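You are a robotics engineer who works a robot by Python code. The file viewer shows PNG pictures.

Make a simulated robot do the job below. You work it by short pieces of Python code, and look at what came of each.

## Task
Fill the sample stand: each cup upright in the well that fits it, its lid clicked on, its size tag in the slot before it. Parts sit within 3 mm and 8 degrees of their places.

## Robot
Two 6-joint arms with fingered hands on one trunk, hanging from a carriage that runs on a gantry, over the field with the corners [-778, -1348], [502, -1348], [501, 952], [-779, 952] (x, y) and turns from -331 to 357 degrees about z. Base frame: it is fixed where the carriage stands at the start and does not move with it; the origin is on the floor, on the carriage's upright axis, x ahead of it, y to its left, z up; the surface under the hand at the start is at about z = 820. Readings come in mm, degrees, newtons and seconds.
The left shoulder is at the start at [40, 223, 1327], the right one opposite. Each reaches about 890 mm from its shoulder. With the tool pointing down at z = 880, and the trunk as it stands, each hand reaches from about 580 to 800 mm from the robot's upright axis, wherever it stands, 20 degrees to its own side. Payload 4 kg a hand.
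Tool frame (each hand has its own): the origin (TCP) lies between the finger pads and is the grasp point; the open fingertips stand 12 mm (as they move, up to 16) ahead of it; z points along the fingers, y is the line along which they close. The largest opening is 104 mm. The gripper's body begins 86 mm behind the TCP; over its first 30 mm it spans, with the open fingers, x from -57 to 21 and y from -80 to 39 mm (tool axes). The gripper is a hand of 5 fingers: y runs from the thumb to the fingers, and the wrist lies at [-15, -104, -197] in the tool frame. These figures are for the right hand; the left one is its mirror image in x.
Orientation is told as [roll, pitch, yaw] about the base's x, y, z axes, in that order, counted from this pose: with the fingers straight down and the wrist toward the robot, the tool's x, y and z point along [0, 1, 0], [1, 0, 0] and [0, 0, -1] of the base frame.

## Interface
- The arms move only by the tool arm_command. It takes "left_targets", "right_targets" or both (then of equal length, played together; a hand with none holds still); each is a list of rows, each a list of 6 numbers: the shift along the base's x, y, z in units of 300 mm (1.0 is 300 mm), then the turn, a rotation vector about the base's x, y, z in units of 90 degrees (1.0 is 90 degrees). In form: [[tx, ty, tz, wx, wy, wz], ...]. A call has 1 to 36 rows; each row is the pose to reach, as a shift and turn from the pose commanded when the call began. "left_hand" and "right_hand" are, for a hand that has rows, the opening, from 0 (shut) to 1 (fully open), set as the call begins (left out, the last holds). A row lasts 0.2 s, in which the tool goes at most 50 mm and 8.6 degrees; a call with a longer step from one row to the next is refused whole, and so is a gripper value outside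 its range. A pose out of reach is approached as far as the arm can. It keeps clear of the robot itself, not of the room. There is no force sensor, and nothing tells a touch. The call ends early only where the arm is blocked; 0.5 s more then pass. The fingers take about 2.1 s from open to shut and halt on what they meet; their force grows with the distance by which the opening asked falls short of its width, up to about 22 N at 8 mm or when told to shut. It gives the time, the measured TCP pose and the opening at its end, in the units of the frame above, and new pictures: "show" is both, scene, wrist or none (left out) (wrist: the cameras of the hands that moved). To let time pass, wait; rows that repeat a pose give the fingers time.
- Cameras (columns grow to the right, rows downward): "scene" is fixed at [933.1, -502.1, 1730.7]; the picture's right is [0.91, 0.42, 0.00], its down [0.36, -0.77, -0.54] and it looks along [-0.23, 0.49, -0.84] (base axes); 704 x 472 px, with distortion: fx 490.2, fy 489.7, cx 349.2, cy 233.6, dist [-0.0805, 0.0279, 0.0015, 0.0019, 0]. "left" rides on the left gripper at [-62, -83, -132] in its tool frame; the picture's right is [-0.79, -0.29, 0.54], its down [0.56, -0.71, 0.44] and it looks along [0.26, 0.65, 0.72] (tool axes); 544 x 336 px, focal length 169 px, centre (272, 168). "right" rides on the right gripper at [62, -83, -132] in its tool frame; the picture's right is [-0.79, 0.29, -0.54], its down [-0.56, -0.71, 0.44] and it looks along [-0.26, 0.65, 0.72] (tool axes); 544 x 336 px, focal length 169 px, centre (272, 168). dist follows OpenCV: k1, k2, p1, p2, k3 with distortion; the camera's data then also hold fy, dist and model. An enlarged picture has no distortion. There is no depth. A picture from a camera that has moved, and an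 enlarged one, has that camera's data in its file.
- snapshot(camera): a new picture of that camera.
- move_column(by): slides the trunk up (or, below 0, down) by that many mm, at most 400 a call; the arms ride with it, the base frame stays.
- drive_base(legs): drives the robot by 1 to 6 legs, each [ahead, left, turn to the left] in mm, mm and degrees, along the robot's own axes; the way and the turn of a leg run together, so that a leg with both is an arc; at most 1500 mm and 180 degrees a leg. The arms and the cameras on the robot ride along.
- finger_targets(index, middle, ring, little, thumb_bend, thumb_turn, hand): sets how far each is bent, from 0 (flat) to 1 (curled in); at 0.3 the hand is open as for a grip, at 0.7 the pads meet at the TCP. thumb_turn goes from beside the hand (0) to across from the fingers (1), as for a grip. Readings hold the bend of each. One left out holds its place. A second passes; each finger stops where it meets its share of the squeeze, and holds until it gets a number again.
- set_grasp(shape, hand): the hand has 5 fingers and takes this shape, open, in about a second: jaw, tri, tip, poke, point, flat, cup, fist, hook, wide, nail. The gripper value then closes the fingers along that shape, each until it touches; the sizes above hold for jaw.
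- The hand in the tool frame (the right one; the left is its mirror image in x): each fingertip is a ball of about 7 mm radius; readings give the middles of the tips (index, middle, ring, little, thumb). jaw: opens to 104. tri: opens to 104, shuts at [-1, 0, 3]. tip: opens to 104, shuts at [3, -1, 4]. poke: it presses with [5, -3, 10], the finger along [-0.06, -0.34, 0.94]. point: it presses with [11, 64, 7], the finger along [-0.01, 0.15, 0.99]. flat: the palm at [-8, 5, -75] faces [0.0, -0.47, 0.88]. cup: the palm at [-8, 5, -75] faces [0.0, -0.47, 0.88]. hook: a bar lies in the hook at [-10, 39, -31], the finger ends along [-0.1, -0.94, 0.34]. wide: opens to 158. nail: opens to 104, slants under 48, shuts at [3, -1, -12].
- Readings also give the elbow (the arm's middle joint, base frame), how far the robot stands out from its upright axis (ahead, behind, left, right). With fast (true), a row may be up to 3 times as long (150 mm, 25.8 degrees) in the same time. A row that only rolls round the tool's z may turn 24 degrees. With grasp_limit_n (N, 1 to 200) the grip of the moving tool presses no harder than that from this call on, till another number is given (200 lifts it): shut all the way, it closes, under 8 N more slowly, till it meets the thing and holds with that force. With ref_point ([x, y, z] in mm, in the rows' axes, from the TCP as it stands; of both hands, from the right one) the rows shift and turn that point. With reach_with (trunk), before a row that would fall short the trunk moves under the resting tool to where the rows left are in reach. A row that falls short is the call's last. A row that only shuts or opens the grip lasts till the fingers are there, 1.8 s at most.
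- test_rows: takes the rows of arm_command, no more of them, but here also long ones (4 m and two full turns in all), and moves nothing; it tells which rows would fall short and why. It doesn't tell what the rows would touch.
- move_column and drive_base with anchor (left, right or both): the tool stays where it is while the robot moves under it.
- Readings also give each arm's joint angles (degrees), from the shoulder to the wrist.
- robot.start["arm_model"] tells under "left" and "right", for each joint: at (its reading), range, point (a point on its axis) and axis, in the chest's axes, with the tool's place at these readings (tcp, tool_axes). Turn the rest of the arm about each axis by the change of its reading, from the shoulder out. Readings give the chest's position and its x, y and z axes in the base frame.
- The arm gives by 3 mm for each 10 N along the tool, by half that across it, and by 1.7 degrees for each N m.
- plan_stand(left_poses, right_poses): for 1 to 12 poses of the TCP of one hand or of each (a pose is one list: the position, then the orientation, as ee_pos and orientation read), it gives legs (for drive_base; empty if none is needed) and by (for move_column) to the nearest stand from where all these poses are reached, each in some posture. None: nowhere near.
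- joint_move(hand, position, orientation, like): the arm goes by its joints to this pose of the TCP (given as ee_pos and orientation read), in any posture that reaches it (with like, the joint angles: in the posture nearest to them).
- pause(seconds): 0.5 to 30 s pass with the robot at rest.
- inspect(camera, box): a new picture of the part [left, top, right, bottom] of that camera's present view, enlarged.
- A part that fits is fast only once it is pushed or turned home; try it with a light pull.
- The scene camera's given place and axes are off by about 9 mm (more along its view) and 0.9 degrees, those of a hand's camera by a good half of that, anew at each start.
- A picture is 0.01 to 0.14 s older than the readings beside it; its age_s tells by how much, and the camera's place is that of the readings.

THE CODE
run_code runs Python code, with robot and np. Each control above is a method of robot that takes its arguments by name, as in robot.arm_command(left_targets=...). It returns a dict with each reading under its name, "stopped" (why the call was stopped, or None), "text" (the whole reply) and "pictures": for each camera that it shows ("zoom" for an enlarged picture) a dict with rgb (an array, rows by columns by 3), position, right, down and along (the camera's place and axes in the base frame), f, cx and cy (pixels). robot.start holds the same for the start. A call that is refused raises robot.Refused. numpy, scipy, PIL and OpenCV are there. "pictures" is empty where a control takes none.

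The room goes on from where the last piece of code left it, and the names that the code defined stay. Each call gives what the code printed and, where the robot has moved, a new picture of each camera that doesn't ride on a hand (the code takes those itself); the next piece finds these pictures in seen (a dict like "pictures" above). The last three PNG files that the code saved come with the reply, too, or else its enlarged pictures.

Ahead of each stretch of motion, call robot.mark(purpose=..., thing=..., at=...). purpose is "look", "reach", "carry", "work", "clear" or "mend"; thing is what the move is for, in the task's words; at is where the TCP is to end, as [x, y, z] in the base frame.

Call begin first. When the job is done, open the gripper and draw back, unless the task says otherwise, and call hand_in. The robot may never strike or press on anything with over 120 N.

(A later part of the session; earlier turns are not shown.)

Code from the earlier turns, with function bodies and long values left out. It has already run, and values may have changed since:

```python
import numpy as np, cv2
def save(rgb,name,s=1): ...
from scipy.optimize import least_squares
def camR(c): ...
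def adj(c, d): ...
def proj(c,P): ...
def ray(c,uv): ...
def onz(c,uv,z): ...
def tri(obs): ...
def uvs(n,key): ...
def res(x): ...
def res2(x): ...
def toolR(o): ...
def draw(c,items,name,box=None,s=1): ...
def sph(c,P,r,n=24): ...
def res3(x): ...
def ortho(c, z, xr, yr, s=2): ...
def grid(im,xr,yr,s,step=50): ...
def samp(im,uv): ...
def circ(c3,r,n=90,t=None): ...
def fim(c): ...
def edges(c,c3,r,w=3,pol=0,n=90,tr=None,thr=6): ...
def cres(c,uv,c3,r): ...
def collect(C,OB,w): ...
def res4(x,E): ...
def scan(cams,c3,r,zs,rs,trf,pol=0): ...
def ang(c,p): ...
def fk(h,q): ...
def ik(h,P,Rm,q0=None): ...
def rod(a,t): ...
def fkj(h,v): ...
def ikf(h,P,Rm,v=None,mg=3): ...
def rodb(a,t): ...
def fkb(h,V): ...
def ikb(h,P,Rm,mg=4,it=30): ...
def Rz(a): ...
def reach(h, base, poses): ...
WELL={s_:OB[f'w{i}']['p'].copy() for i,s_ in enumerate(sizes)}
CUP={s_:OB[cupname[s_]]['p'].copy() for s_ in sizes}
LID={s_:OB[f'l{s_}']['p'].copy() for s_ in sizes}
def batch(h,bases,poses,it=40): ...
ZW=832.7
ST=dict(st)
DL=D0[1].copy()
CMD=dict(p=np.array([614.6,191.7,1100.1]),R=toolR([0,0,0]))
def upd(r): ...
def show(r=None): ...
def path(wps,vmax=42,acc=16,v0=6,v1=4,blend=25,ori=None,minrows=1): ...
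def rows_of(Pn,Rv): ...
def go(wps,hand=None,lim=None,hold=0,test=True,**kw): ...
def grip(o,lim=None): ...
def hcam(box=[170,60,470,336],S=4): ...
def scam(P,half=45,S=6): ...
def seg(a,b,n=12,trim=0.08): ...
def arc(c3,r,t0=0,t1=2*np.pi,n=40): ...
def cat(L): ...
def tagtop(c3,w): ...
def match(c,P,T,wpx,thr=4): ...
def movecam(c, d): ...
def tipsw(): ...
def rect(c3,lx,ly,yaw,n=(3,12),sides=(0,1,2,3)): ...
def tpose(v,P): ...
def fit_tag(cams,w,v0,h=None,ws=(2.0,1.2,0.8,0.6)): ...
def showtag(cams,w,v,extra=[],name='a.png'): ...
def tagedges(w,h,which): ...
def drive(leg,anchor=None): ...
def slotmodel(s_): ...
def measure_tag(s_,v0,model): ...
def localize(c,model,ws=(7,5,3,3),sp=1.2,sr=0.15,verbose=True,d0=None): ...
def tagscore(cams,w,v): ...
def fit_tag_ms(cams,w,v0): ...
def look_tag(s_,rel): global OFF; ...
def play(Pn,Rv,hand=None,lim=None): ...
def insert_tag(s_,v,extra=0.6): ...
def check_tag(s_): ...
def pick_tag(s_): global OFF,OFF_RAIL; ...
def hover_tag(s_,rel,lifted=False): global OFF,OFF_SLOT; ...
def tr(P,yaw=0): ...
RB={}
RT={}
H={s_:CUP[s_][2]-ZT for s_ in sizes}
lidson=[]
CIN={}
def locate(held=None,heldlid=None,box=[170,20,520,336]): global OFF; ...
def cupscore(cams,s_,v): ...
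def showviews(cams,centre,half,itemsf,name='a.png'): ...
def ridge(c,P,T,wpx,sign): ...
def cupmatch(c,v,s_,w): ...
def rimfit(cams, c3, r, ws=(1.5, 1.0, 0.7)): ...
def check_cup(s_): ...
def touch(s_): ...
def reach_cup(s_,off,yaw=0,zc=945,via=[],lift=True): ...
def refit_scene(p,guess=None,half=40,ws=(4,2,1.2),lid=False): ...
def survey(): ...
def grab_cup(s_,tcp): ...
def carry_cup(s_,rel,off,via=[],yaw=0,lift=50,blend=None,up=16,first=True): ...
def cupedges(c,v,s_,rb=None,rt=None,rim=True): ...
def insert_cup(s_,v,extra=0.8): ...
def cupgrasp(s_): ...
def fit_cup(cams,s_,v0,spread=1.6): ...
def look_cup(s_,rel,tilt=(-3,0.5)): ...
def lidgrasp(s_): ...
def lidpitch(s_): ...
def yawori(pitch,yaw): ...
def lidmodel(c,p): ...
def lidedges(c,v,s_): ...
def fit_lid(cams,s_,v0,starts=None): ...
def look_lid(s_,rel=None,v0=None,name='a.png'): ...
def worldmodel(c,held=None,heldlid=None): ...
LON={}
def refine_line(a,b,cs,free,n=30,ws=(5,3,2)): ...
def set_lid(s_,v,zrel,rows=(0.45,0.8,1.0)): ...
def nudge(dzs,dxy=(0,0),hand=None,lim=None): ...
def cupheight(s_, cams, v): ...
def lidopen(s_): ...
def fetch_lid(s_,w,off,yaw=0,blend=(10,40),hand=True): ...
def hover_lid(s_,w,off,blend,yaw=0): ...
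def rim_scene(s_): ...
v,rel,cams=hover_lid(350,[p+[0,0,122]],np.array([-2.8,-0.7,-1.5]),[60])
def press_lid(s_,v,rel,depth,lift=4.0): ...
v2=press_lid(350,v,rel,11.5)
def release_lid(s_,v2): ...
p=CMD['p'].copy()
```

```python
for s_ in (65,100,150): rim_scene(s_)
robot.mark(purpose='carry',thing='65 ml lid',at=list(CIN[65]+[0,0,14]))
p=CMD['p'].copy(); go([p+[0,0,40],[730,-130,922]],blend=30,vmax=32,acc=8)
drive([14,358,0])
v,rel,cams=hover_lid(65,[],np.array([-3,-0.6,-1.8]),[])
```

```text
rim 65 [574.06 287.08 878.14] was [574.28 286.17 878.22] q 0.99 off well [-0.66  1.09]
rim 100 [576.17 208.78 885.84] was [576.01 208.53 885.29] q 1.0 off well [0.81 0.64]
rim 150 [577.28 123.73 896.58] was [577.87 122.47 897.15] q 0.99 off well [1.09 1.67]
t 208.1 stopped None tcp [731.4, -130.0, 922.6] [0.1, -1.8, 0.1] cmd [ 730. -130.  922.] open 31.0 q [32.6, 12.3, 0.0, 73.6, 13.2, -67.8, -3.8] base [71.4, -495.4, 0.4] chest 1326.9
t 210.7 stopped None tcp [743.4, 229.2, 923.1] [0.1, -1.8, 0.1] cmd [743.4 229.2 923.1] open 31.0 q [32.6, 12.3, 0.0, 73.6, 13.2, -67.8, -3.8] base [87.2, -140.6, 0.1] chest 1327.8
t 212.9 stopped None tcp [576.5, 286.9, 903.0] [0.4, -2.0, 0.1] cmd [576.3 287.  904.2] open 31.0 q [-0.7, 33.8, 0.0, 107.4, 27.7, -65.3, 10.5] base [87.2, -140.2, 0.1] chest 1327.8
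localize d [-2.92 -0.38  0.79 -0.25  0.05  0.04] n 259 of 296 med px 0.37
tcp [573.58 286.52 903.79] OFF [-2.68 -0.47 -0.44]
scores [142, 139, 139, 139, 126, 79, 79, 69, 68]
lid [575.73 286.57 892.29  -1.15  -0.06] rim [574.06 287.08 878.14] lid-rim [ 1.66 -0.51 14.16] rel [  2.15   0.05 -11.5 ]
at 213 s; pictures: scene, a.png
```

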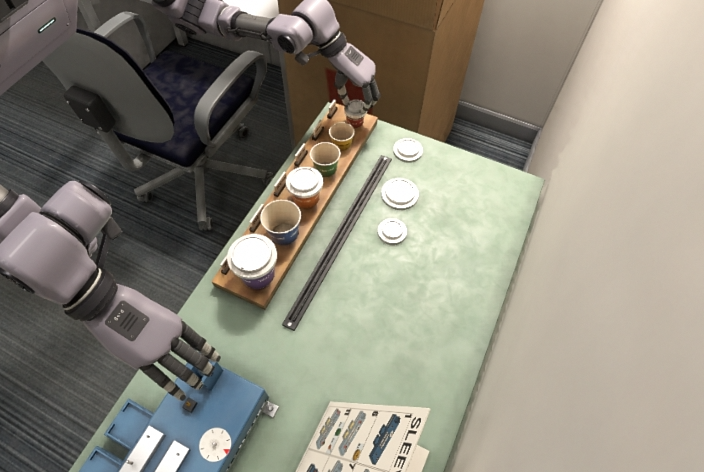

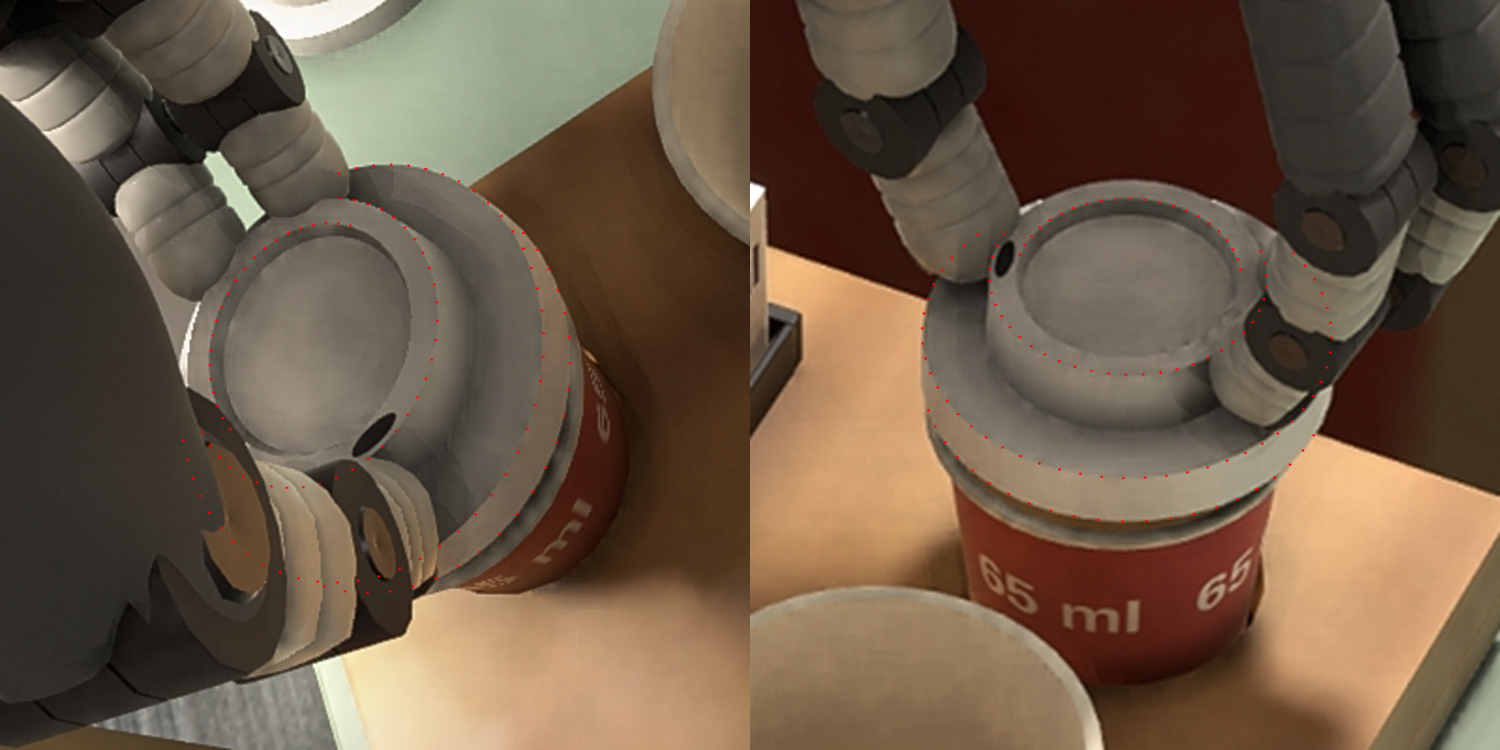

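```python
CIN[65][1]=286.7
v2=press_lid(65,v,rel,11.0,lift=4.5)
```

```text
t 214.0 stopped None tcp [576.6, 287.3, 895.9] [0.8, -2.2, 0.1] cmd [574.6 287.1 893.7] open 31.1 q [-1.0, 32.9, 0.0, 106.7, 26.8, -64.4, 9.8] base [87.2, -140.2, 0.1] chest 1327.9
localize d [-1.89 -0.06 -0.13 -0.19  0.11 -0.01] n 257 of 295 med px 0.27
tcp [574.71 287.24 895.77] OFF [0.1  0.18 2.09]
scores [145, 86, 86, 84, 84, 84, 83, 82, 81]
lid [575.25 287.09 885.63  -2.69  -0.28] rim [574.06 286.7  878.14] lid-rim [1.19 0.39 7.49] rel [  0.53  -0.15 -10.15]
Traceback (most recent call last):
  File "code87", line 3, in <module>
    v2=press_lid(65,v,rel,11.0,lift=4.5)
  File "code84", line 6, in press_lid
    e=v1[:3]-CIN[s_]; assert np.hypot(e[0],e[1])<2.2 and e[2]<6.5 and abs(v1[3]+0.9)<3 and abs(v1[4])<3,e
                             ^^^^^^^^^^^^^^^^^^^^^^^^^^^^^^^^^^^^^^^^^^^^^^^^^^^^^^^^^^^^^^^^^^^^^^^^^^
AssertionError: [1.19 0.39 7.49]
at 214 s; pictures: scene, a.png
```

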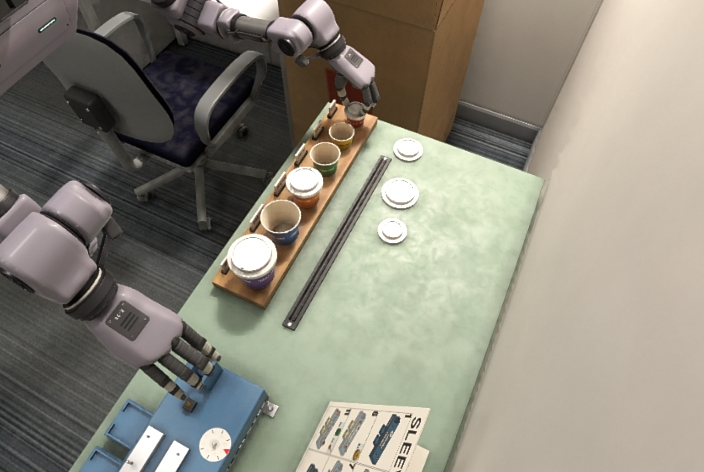

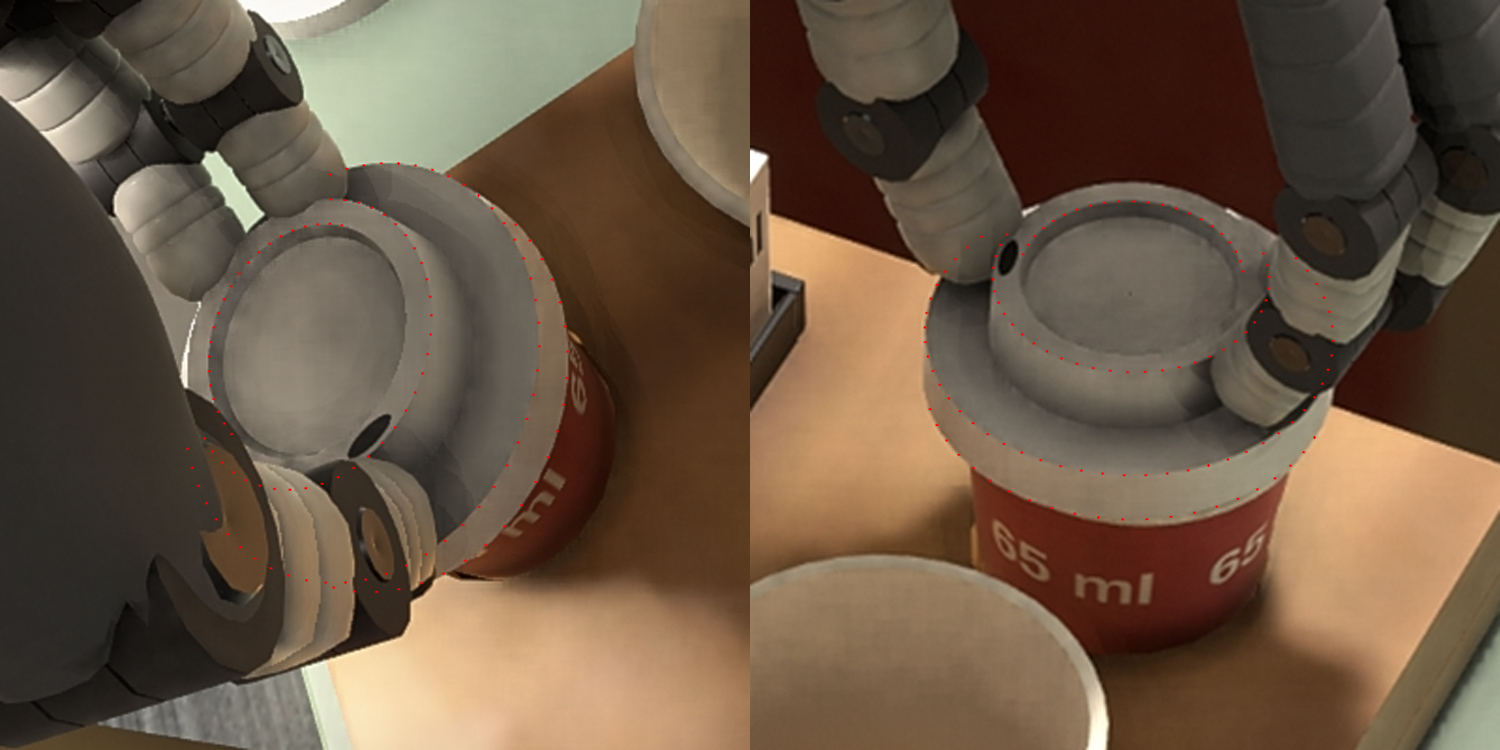

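```python
v1,_,cams=look_lid(65,v0=np.r_[575.25,287.09,885.6,0,0])
def cupside(c,u,s_):
    Rr=CUP[s_][3]; h=H[s_]; rb,rt=RB[s_],RT[s_]; b=np.r_[u[:2],ZW]; cl=c['position']-b; a=np.arctan2(cl[1],cl[0]); rho=np.hypot(cl[0],cl[1]); kk=(rt-rb)/h
    da=np.arccos((rb+kk*cl[2])/rho); L=[]
    for sg in (-1,1):
        e=np.array([np.cos(a+sg*da),np.sin(a+sg*da),0]); L.append(seg(b+e*(rb+kk*15)+[0,0,15],b+e*(rb+kk*(h-14))+[0,0,h-14],10,0.02))
    return cat(L)
z=scam(np.array([575,286,872]),14); zh=adj(robot.inspect(camera='left',box=[275,170,345,245])['pictures']['zoom'],DL)
d=np.r_[cams['H']['position']-zh['position'],0,0,0]; zh['position']=cams['H']['position']; zh['right'],zh['down'],zh['along']=camR(cams['H'])
it=lambda c:[circ(np.r_[v1[:2],878.14],25.89,60),circ(WELL[65][:3],WELL[65][3],50),cupside(c,v1,65)[0]]
draw(z,it(z),'a.png',None,2); draw(zh,it(zh),'b.png',None,2.6);
```

```text
localize d [-1.89 -0.04 -0.15 -0.19  0.11 -0.01] n 258 of 295 med px 0.28
tcp [574.71 287.26 895.75] OFF [0.1  0.19 2.07]
scores [143, 143, 143, 143, 142, 141, 94, 89, 88]
lid [575.3  287.12 885.56  -2.65  -0.18] rim [574.06 286.7  878.14] lid-rim [1.24 0.42 7.42] rel [  0.59  -0.14 -10.2 ]
at 214 s; pictures: a.png, b.png
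```

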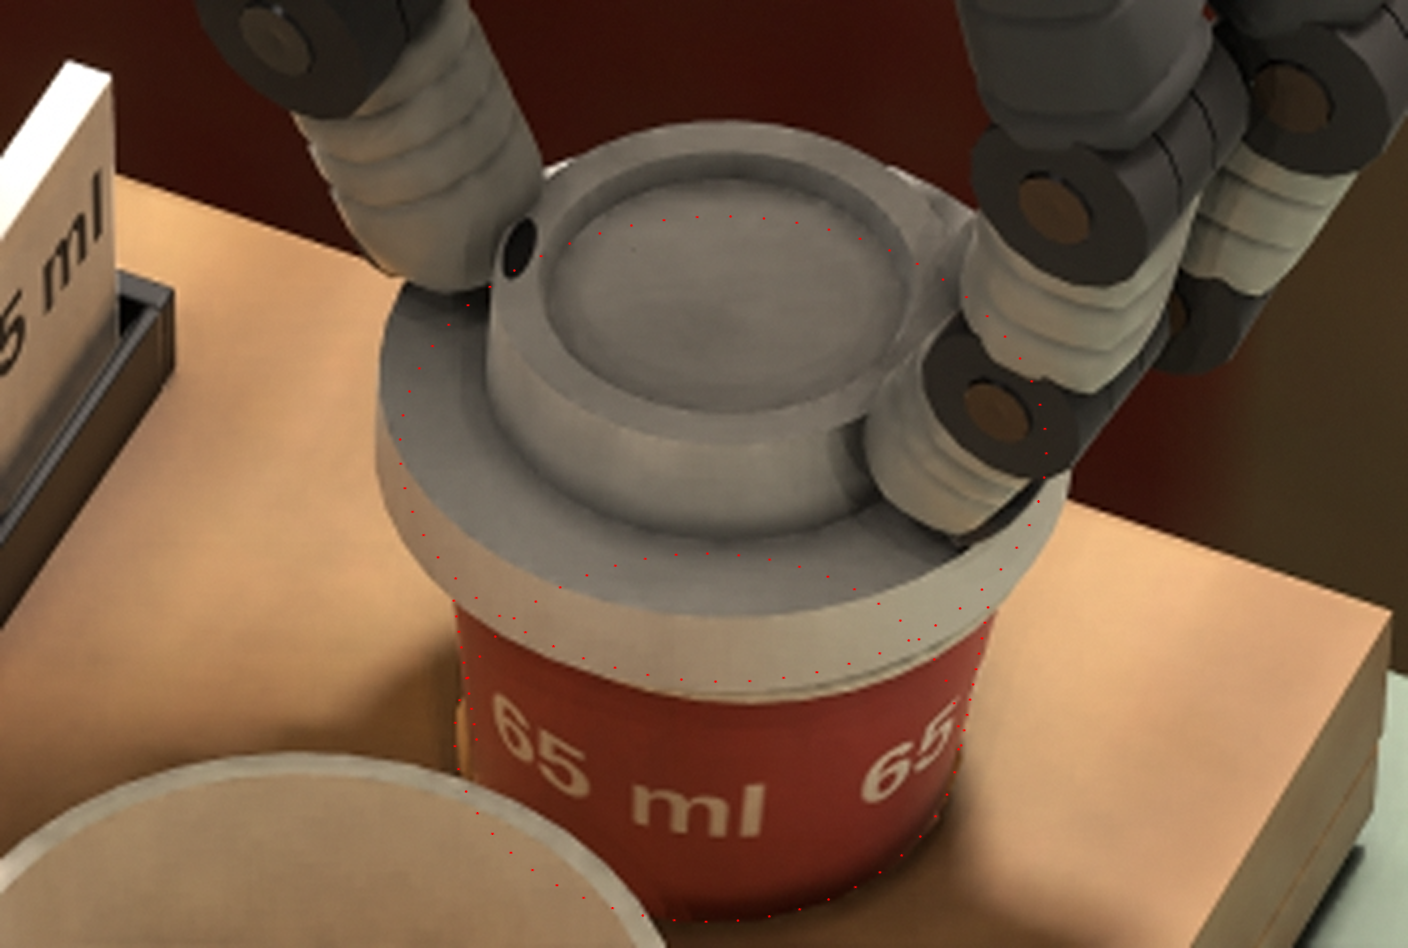

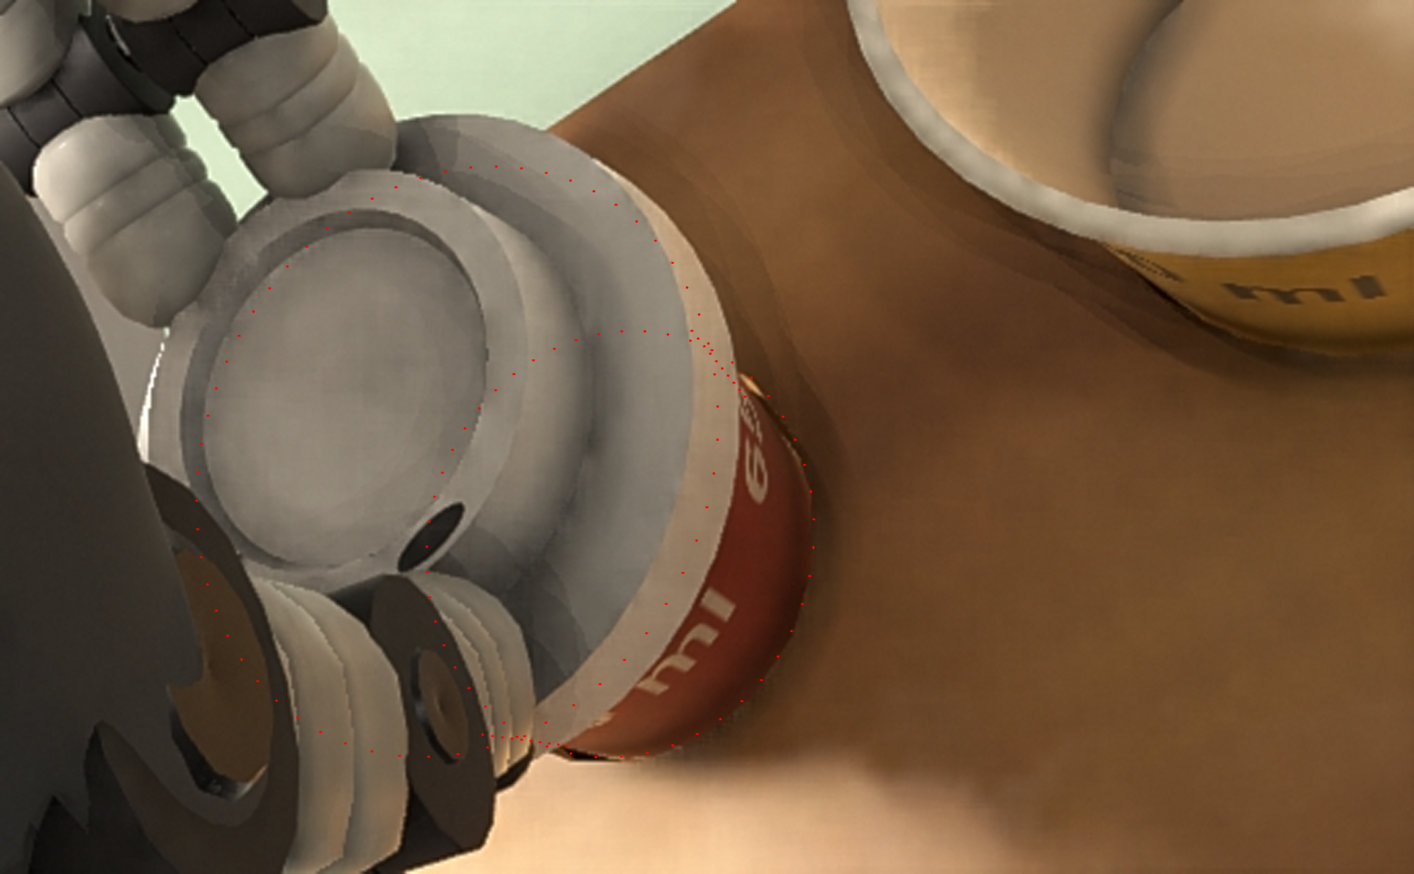

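```python
robot.mark(purpose='mend',thing='65 ml lid',at=list(CIN[65]+[0,0,14]))
nudge([4.5,9],dxy=(0.5,-0.8))
v,rel,cams=look_lid(65,v0=np.r_[575,286.3,891,0,0])
def rim_under(s_,cams,c0,v):
    # near-side lower silhouette of the rolled rim, and the cup's flanks, in both pictures
    def model(c,u):
        b=np.r_[u,ZW+H[s_]]; cl=c['position']-b; a=np.arctan2(cl[1],cl[0]); t=a+np.linspace(-0.9,0.9,30); T=np.c_[-np.sin(t),np.cos(t),0*t]
        C_=circ(b,CUP[s_][3]-1.35,t=t); d=C_-c['position']; n=np.cross(T,d); n/=np.linalg.norm(n,axis=1,keepdims=True); n*=-np.sign(n[:,2:3])
        return cat([(C_+1.35*n,T),cupside(c,u,s_)])
    best=None
    for st_ in ([0,0],[1,0],[-1,0],[0,1],[0,-1]):
        u=np.array(c0[:2])+st_
        for wmm in (0.9,0.6):
            M=[(c,c['f']/np.linalg.norm(c0-c['position'])) for c in cams.values()]; M=[(c,px)+match(c,*model(c,u),max(wmm*px,2),5) for c,px in M]
            def err(u): return np.concatenate([((proj(c,model(c,u)[0])-q)*n).sum(1)[ok]/px for c,px,q,n,ok in M])
            u=least_squares(lambda u:err(u)/0.25,u,loss='cauchy').x
        sc=(1/(1+(err(u)/0.25)**2)).sum()
        if best is None or sc>best[0]: best=(sc,u)
    u=best[1]; print('rim under lid',u,'score',round(best[0]),'lid-rim',v[:2]-u)
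    showviews(cams,np.r_[u,ZW+H[s_]],12+LID[s_][3],lambda c:[model(c,u)[0],lidedges(c,v,s_)[0]],'b.png'); return u
u=rim_under(65,cams,np.array([575.3,286,878.1]),v)
```

```text
t 214.7 stopped None tcp [576.2, 286.5, 901.0] [0.7, -1.9, 0.1] cmd [575.1 286.3 902.7] open 31.0 q [-0.9, 33.3, 0.0, 107.6, 26.9, -65.6, 10.3] base [87.2, -140.1, 0.1] chest 1327.7
localize d [-2.6  -0.22 -1.22 -0.32  0.1  -0.01] n 257 of 296 med px 0.27
tcp [573.6  286.28 899.78] OFF [-1.51  0.01 -2.9 ]
scores [140, 140, 132, 111, 97, 73, 70, 64, 60]
lid [573.9  286.24 889.35  -1.14  -0.27] rim [574.06 286.7  878.14] lid-rim [-0.16 -0.46 11.22] rel [  0.3   -0.04 -10.43]
rim under lid [574.29 285.93] score 53 lid-rim [-0.39  0.3 ]
at 215 s; pictures: scene, a.png, b.png
```

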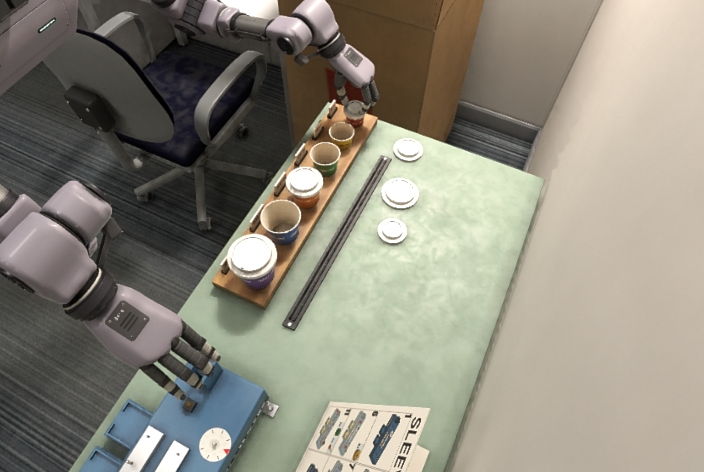

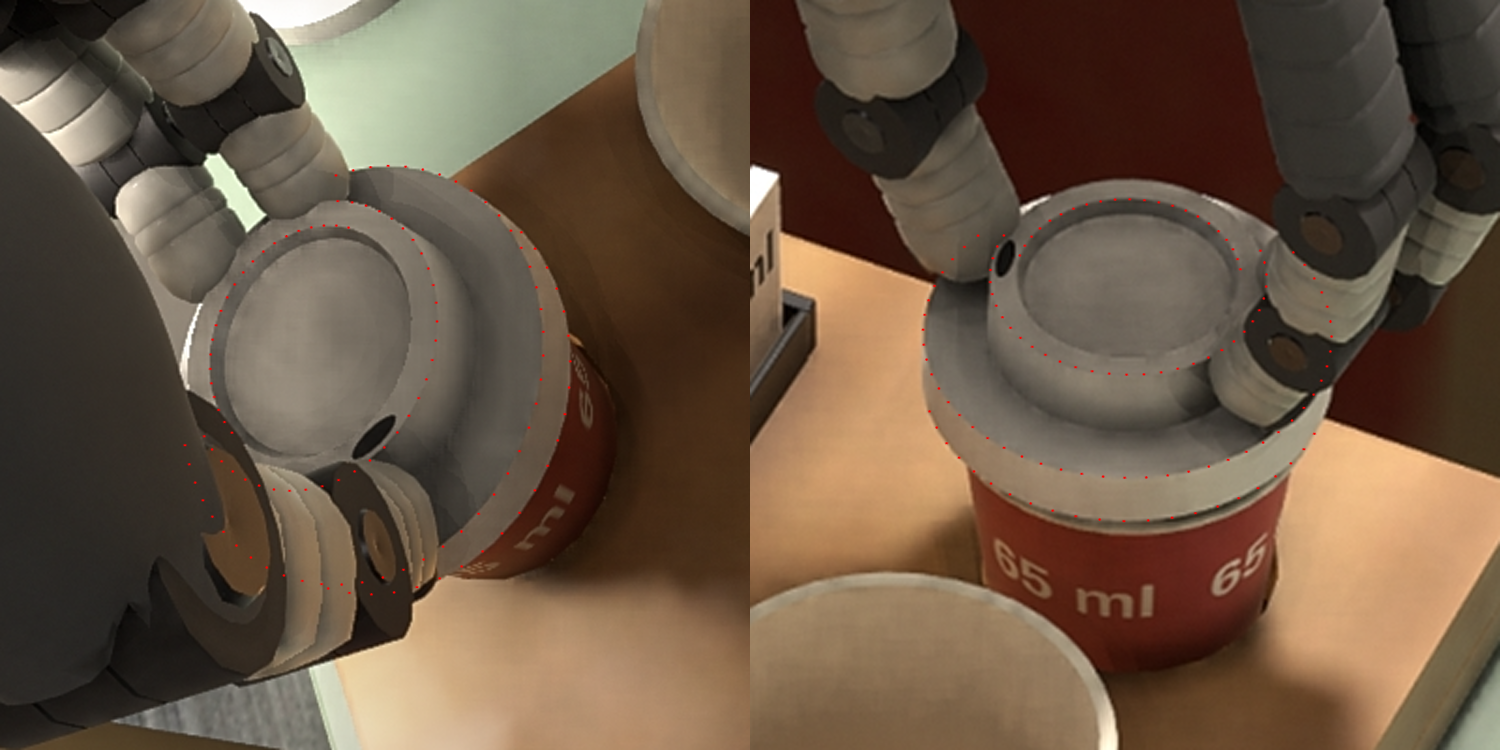

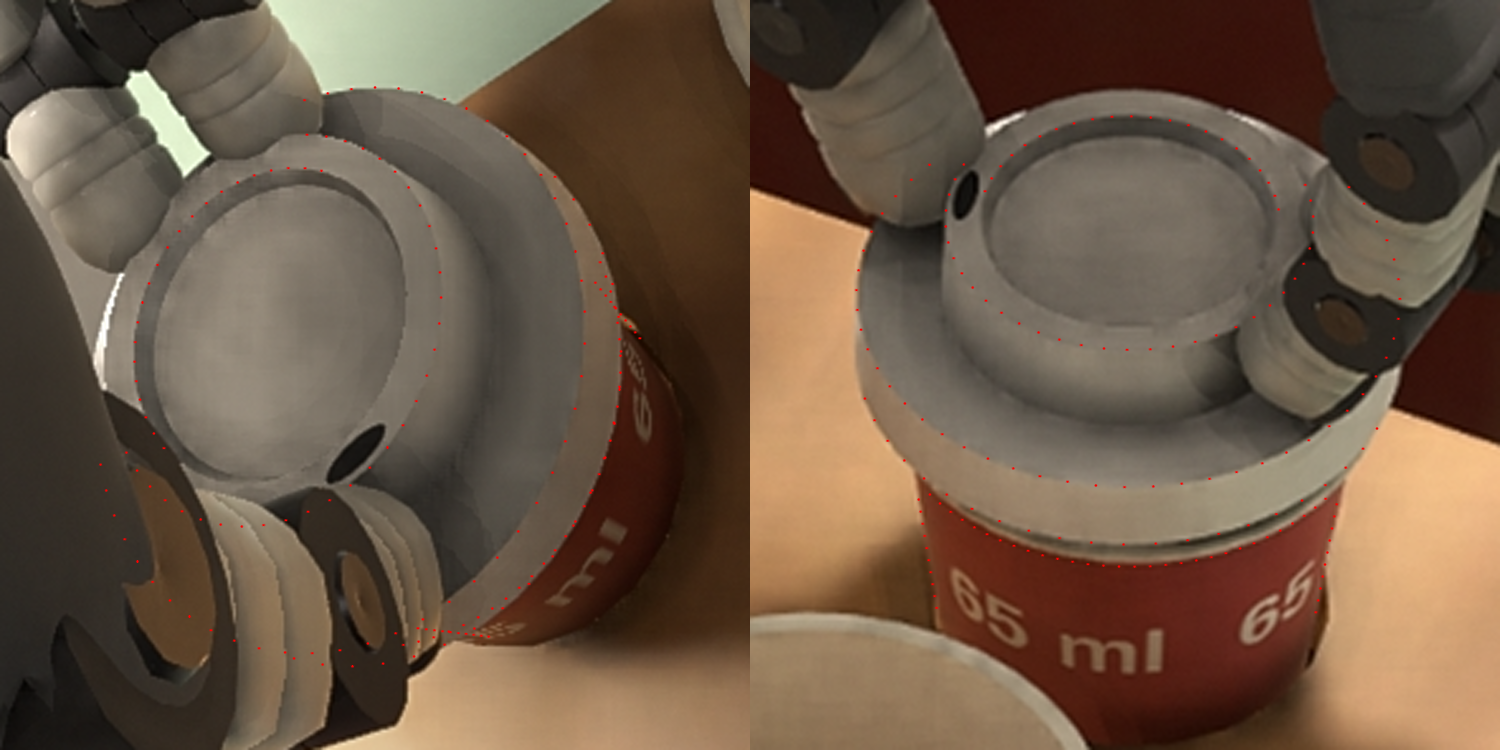

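```python
CIN[65][:2]=[574.3,286.1]
nudge([-2.2,-4.2],dxy=(0.3,-0.2))
v,rel,cams=look_lid(65,v0=np.r_[574.2,286.1,887.5,0,0])
u=rim_under(65,cams,CIN[65],v)
```

```text
t 215.5 stopped None tcp [575.3, 285.8, 899.1] [0.8, -1.8, 0.1] cmd [575.4 286.1 898.5] open 31.0 q [-0.9, 33.0, 0.0, 107.1, 26.7, -65.2, 9.9] base [87.2, -140.1, 0.1] chest 1327.8
localize d [-1.23  0.16 -0.79 -0.24  0.22  0.04] n 255 of 296 med px 0.29
tcp [574.07 285.96 898.31] OFF [-1.34 -0.11 -0.17]
scores [146, 145, 144, 144, 144, 143, 114, 90, 61]
lid [573.94 286.36 886.95  -0.83   0.08] rim [574.3  286.1  878.14] lid-rim [-0.36  0.26  8.81] rel [ -0.14   0.4  -11.36]
rim under lid [572.96 285.74] score 41 lid-rim [0.98 0.62]
at 216 s; pictures: scene, a.png, b.png
```

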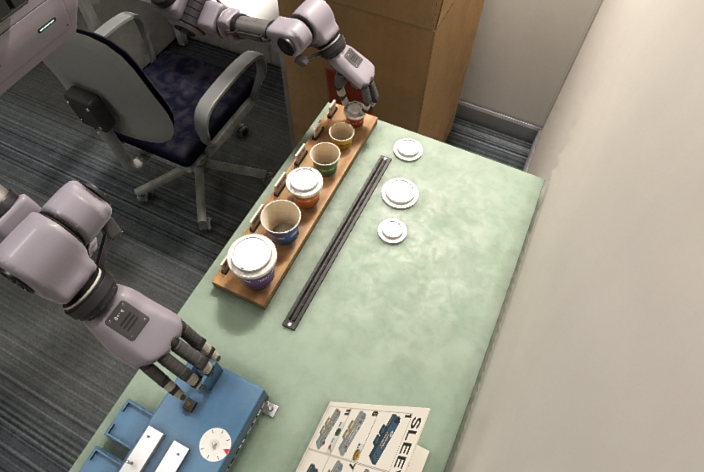

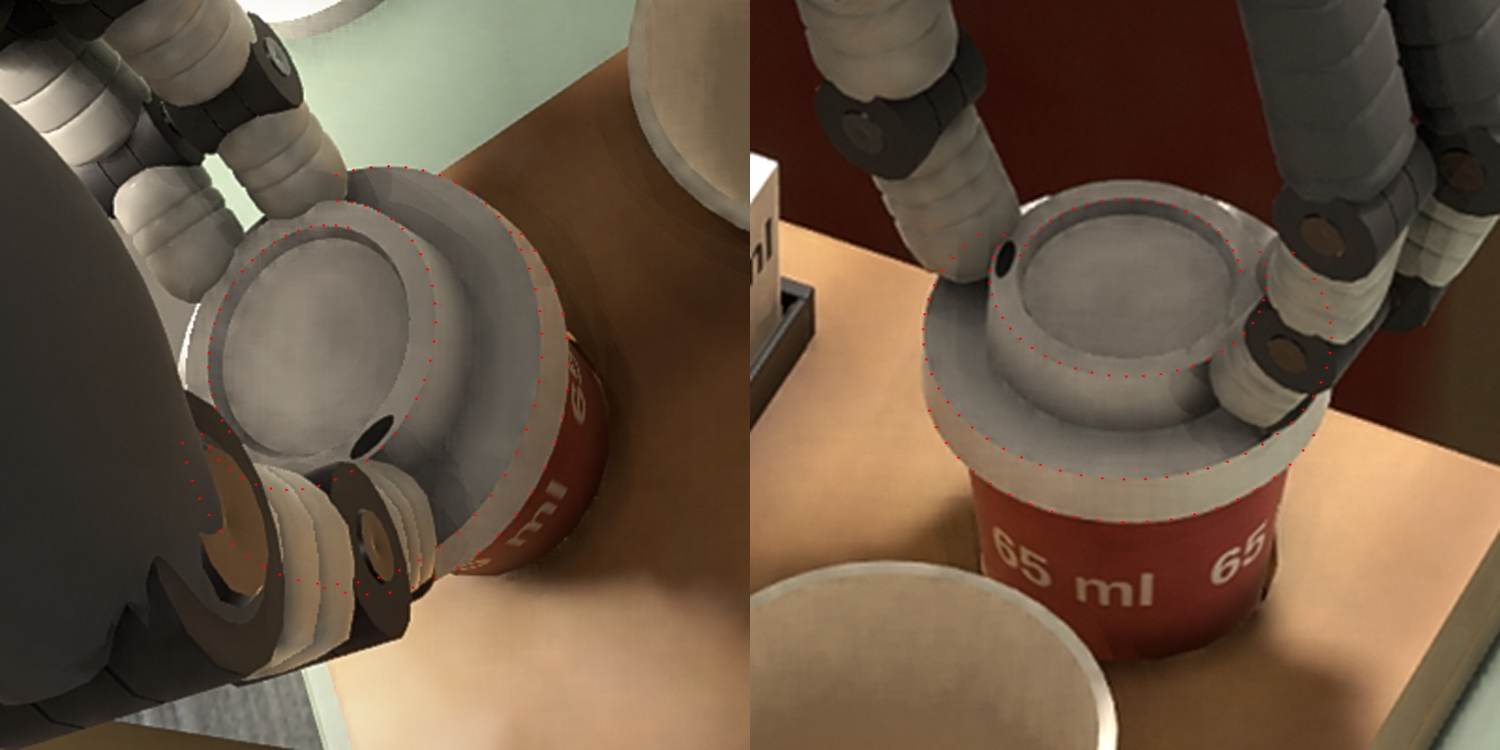

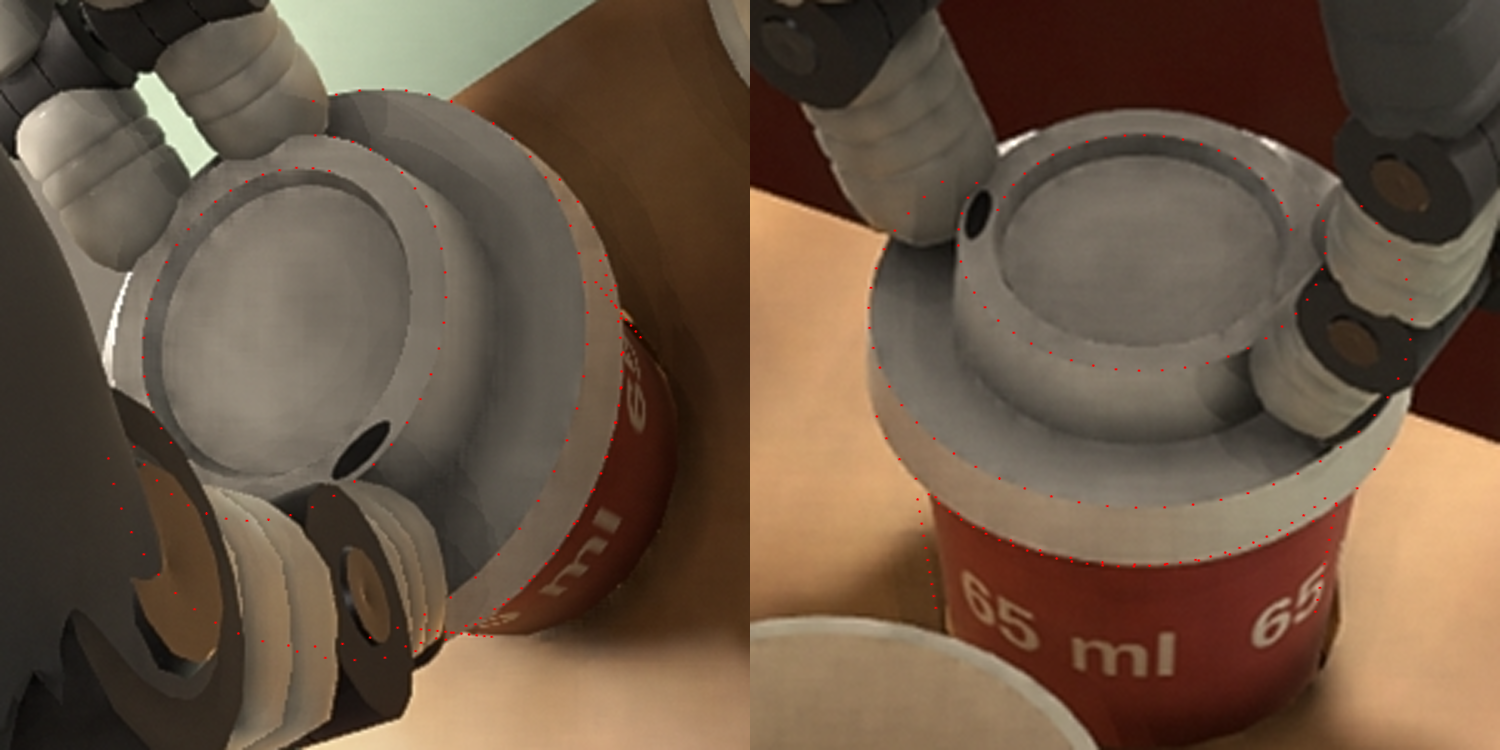

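```python
def press_only(s_,depth,lift=4.5):
    v1,_,cams=look_lid(s_,v0=np.r_[CIN[s_]+[0,0,4.5],0,0])
    e=v1[:3]-CIN[s_]; assert np.hypot(e[0],e[1])<2.2 and e[2]<5.8 and abs(v1[3]+0.9)<3 and abs(v1[4])<3,e
    robot.mark(purpose='work',thing=f'{s_} ml lid',at=list(CIN[s_]+[0,0,13]))
    Sb=scam(CIN[s_]-[0,0,H[s_]*0.4],20+H[s_]*0.22)
    p=CMD['p'].copy(); zc=3.4-e[2]
    dz=[zc-depth*0.35,zc-depth*0.72,zc-depth,zc-depth]; dx=[-0.7,-1.5,-2.2,-2.2]
    play(np.array([p+[a,0.3*a,b] for a,b in zip(dx,dz)]),np.zeros((4,3)))
    print('deflection',(np.array(ST['left_ee_pos'])-CMD['p']).round(1),ST['left_fingertips'])
    w=np.r_[WELL[s_][:2]-v1[:2],0]*0.7
    play(np.array([p+[-1.2,-0.4,zc-depth*0.6],p+[0,0,zc-depth*0.12],p+w*0.6+[0,0,zc+lift*0.6],p+w+[0,0,zc+lift]]),np.zeros((4,3)))
    Sa=scam(CIN[s_]-[0,0,H[s_]*0.4],20+H[s_]*0.22)
    v2,_,cams=look_lid(s_,v0=np.r_[CIN[s_]+[0,0,2+lift],0,0])
    save(np.hstack([Sb['rgb'][:,150:560],Sa['rgb'][:,150:560]]),'b.png',2)
    return v2
nudge([-1.8,-3.8,-5.4],dxy=(0.3,-0.2))
v2=press_only(65,11.0,lift=5.5)
```

```text
t 216.3 stopped None tcp [575.2, 287.2, 893.9] [0.7, -1.8, 0.1] cmd [575.7 285.9 893.1] open 31.0 q [-1.0, 32.5, 0.0, 106.4, 26.5, -64.6, 9.5] base [87.2, -140.1, 0.1] chest 1327.8
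localize d [-2.62  0.29 -0.26 -0.21  0.08  0.02] n 258 of 294 med px 0.38
tcp [572.58 287.49 893.64] OFF [-3.13  1.63  0.55]
scores [143, 141, 141, 141, 140, 140, 140, 83, 82]
lid [573.95 286.41 882.28  -0.9   -0.06] rim [574.3  286.1  878.14] lid-rim [-0.35  0.31  4.14] rel [  1.37  -1.08 -11.36]
t 217.2 stopped None tcp [577.5, 287.0, 891.0] [0.8, -2.4, 0.0] cmd [573.5 285.2 881.3] open 32.5 q [-1.1, 32.0, 0.0, 106.0, 26.1, -63.7, 9.1] base [87.2, -140.2, 0.1] chest 1327.2
deflection [4.  1.8 9.7] [[-7.1, 22.5, 3.7], [9.8, 20.3, 5.2], [27.5, -4.9, -66.3], [43.3, -6.7, -70.6], [0.6, -24.8, 3.3]]
t 218.4 stopped None tcp [576.4, 286.0, 896.4] [0.9, -1.8, 0.1] cmd [576.2 285.6 897.8] open 31.5 q [-0.7, 32.6, 0.0, 106.8, 26.5, -65.2, 9.7] base [87.2, -140.1, 0.1] chest 1327.2
localize d [-1.47 -0.02 -0.4  -0.17  0.2   0.1 ] n 254 of 296 med px 0.28
tcp [574.93 285.98 896.  ] OFF [-1.31  0.41 -1.84]
scores [148, 148, 148, 147, 147, 147, 146, 87, 71]
lid [574.16 285.83 885.7   -0.53   0.75] rim [574.3  286.1  878.14] lid-rim [-0.14 -0.27  7.57] rel [ -0.77  -0.15 -10.29]
at 218 s; pictures: scene, a.png, b.png
```

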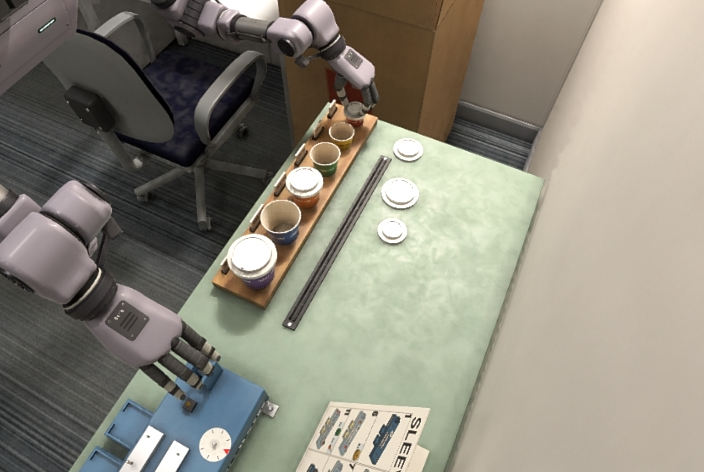

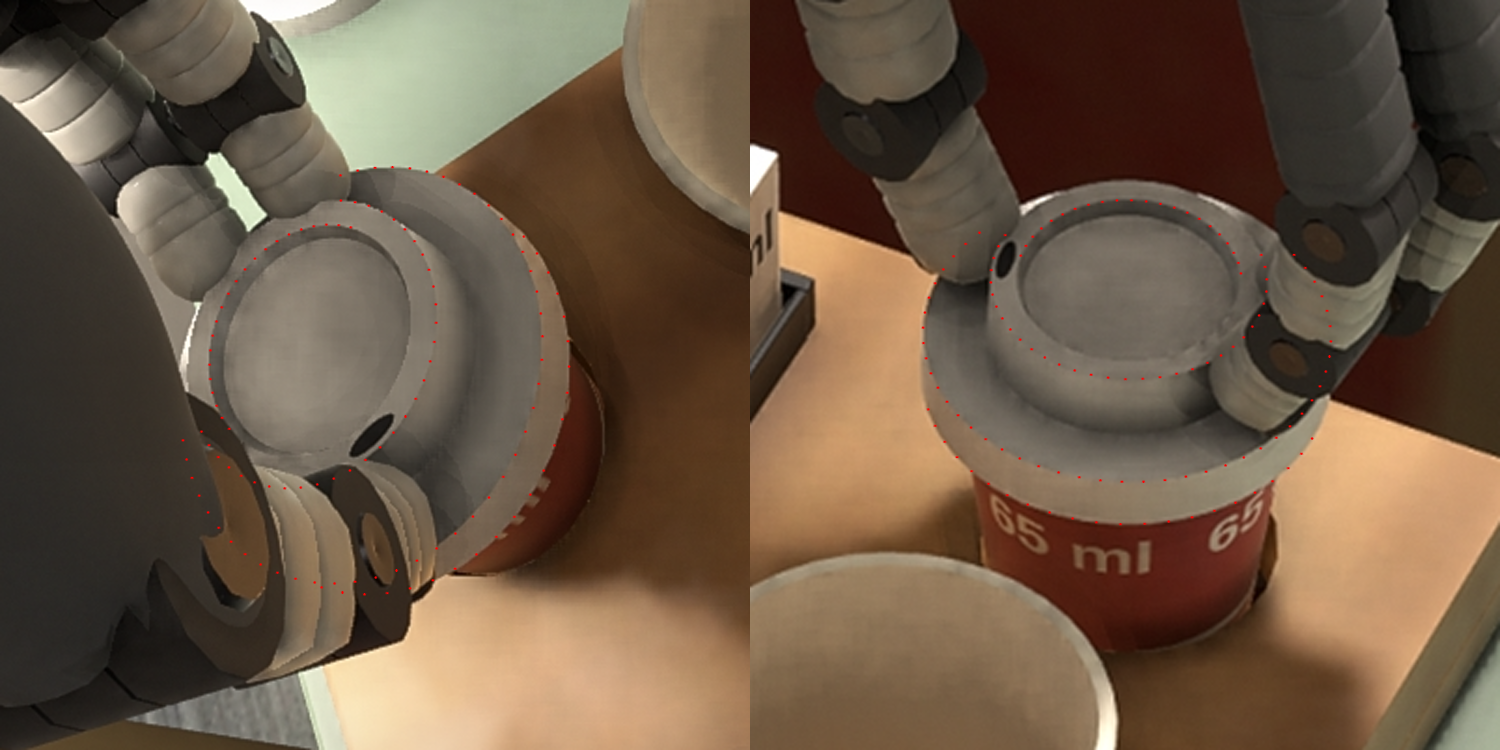

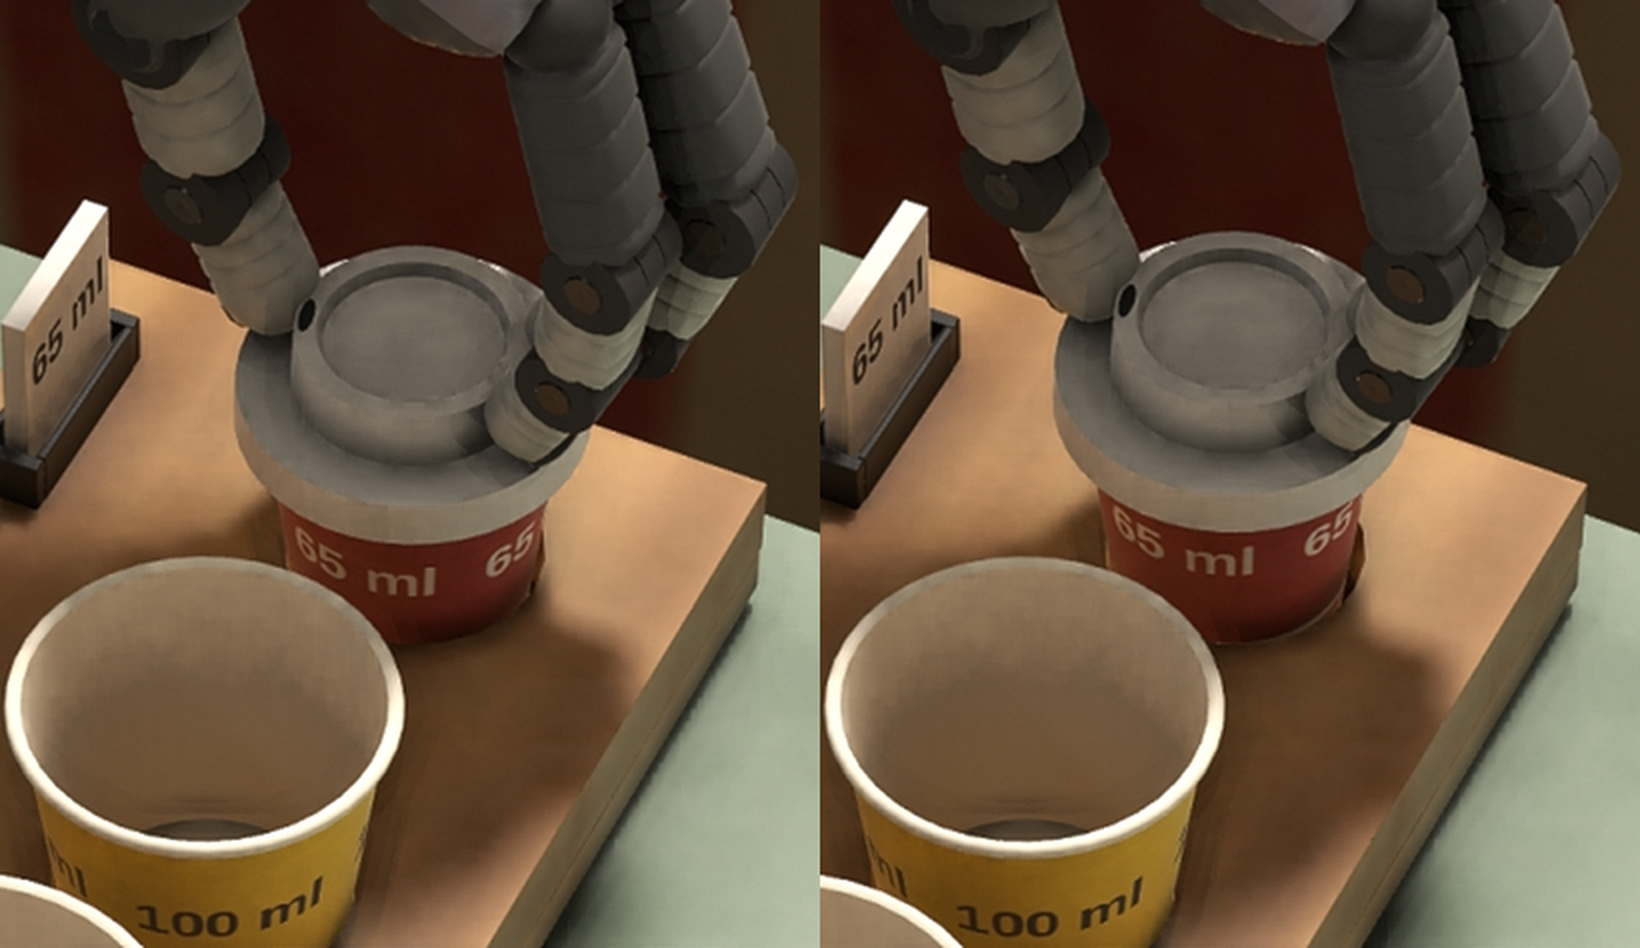

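```python
import inspect as _ins
release_lid(65,v2)
print(CMD, [lidopen(s) for s in (65,100,150,250)], [lidpitch(s) for s in (65,100,150,250)], [lidgrasp(s) for s in (100,150,250)])
```

```text
t 219.3 stopped None tcp [576.2, 287.0, 893.2] [0.9, -1.8, 0.1] cmd [576.7 285.7 892.6] open 31.5 q [-0.6, 32.1, 0.0, 106.0, 26.3, -64.7, 9.1] base [87.2, -140.1, 0.1] chest 1327.3
t 220.9 stopped None tcp [576.2, 287.1, 893.2] [0.9, -1.8, 0.1] cmd [576.7 285.7 892.6] open 48.1 q [-0.6, 32.1, 0.0, 106.0, 26.3, -64.7, 9.1] base [87.2, -140.1, 0.1] chest 1327.3
 tips [[-8.0, 31.0, 4.0], [9.0, 31.4, 4.2], [26.1, -7.2, -56.1], [42.0, -8.8, -61.8], [0.1, -33.2, 3.1]]
localize d [-1.25  0.06 -1.21 -0.19  0.13  0.  ] n 260 of 294 med px 0.37
tcp [574.95 287.16 891.99] OFF [-1.74  1.46 -0.59]
scores [159, 159, 158, 158, 158, 157, 156, 102, 84]
lid [574.79 286.76 880.64  -0.94   0.64] rim [574.3  286.1  878.14] lid-rim [0.49 0.66 2.5 ] rel [ -0.16  -0.4  -11.35]
off well [0.07 0.76]

lid 100 [ 0.1 -0.1] 1.0 | lid 150 [-0.1  0.1] 1.0 | lid 250 [-0.   0.1] 1.0 | 
{'p': array([576.69, 285.7 , 892.58]), 'R': array([[-0.  ,  1.  ,  0.03],
       [ 1.  , -0.  ,  0.01],
       [ 0.01,  0.03, -1.  ]])} [np.float64(0.4635898404807482), np.float64(0.5402866207931077), np.float64(0.619226440700441), np.float64(0.752872819342967)] [np.float64(-1.7894445581979777), np.float64(-1.5484241345734349), np.float64(-1.3598908702814492), np.float64(-1.1274636832293088)] [array([779.26,  44.25, 837.3 ]), array([722.39, 276.2 , 837.3 ]), array([755.08, 145.73, 837.3 ])]
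at 221 s; pictures: scene, c.png
```

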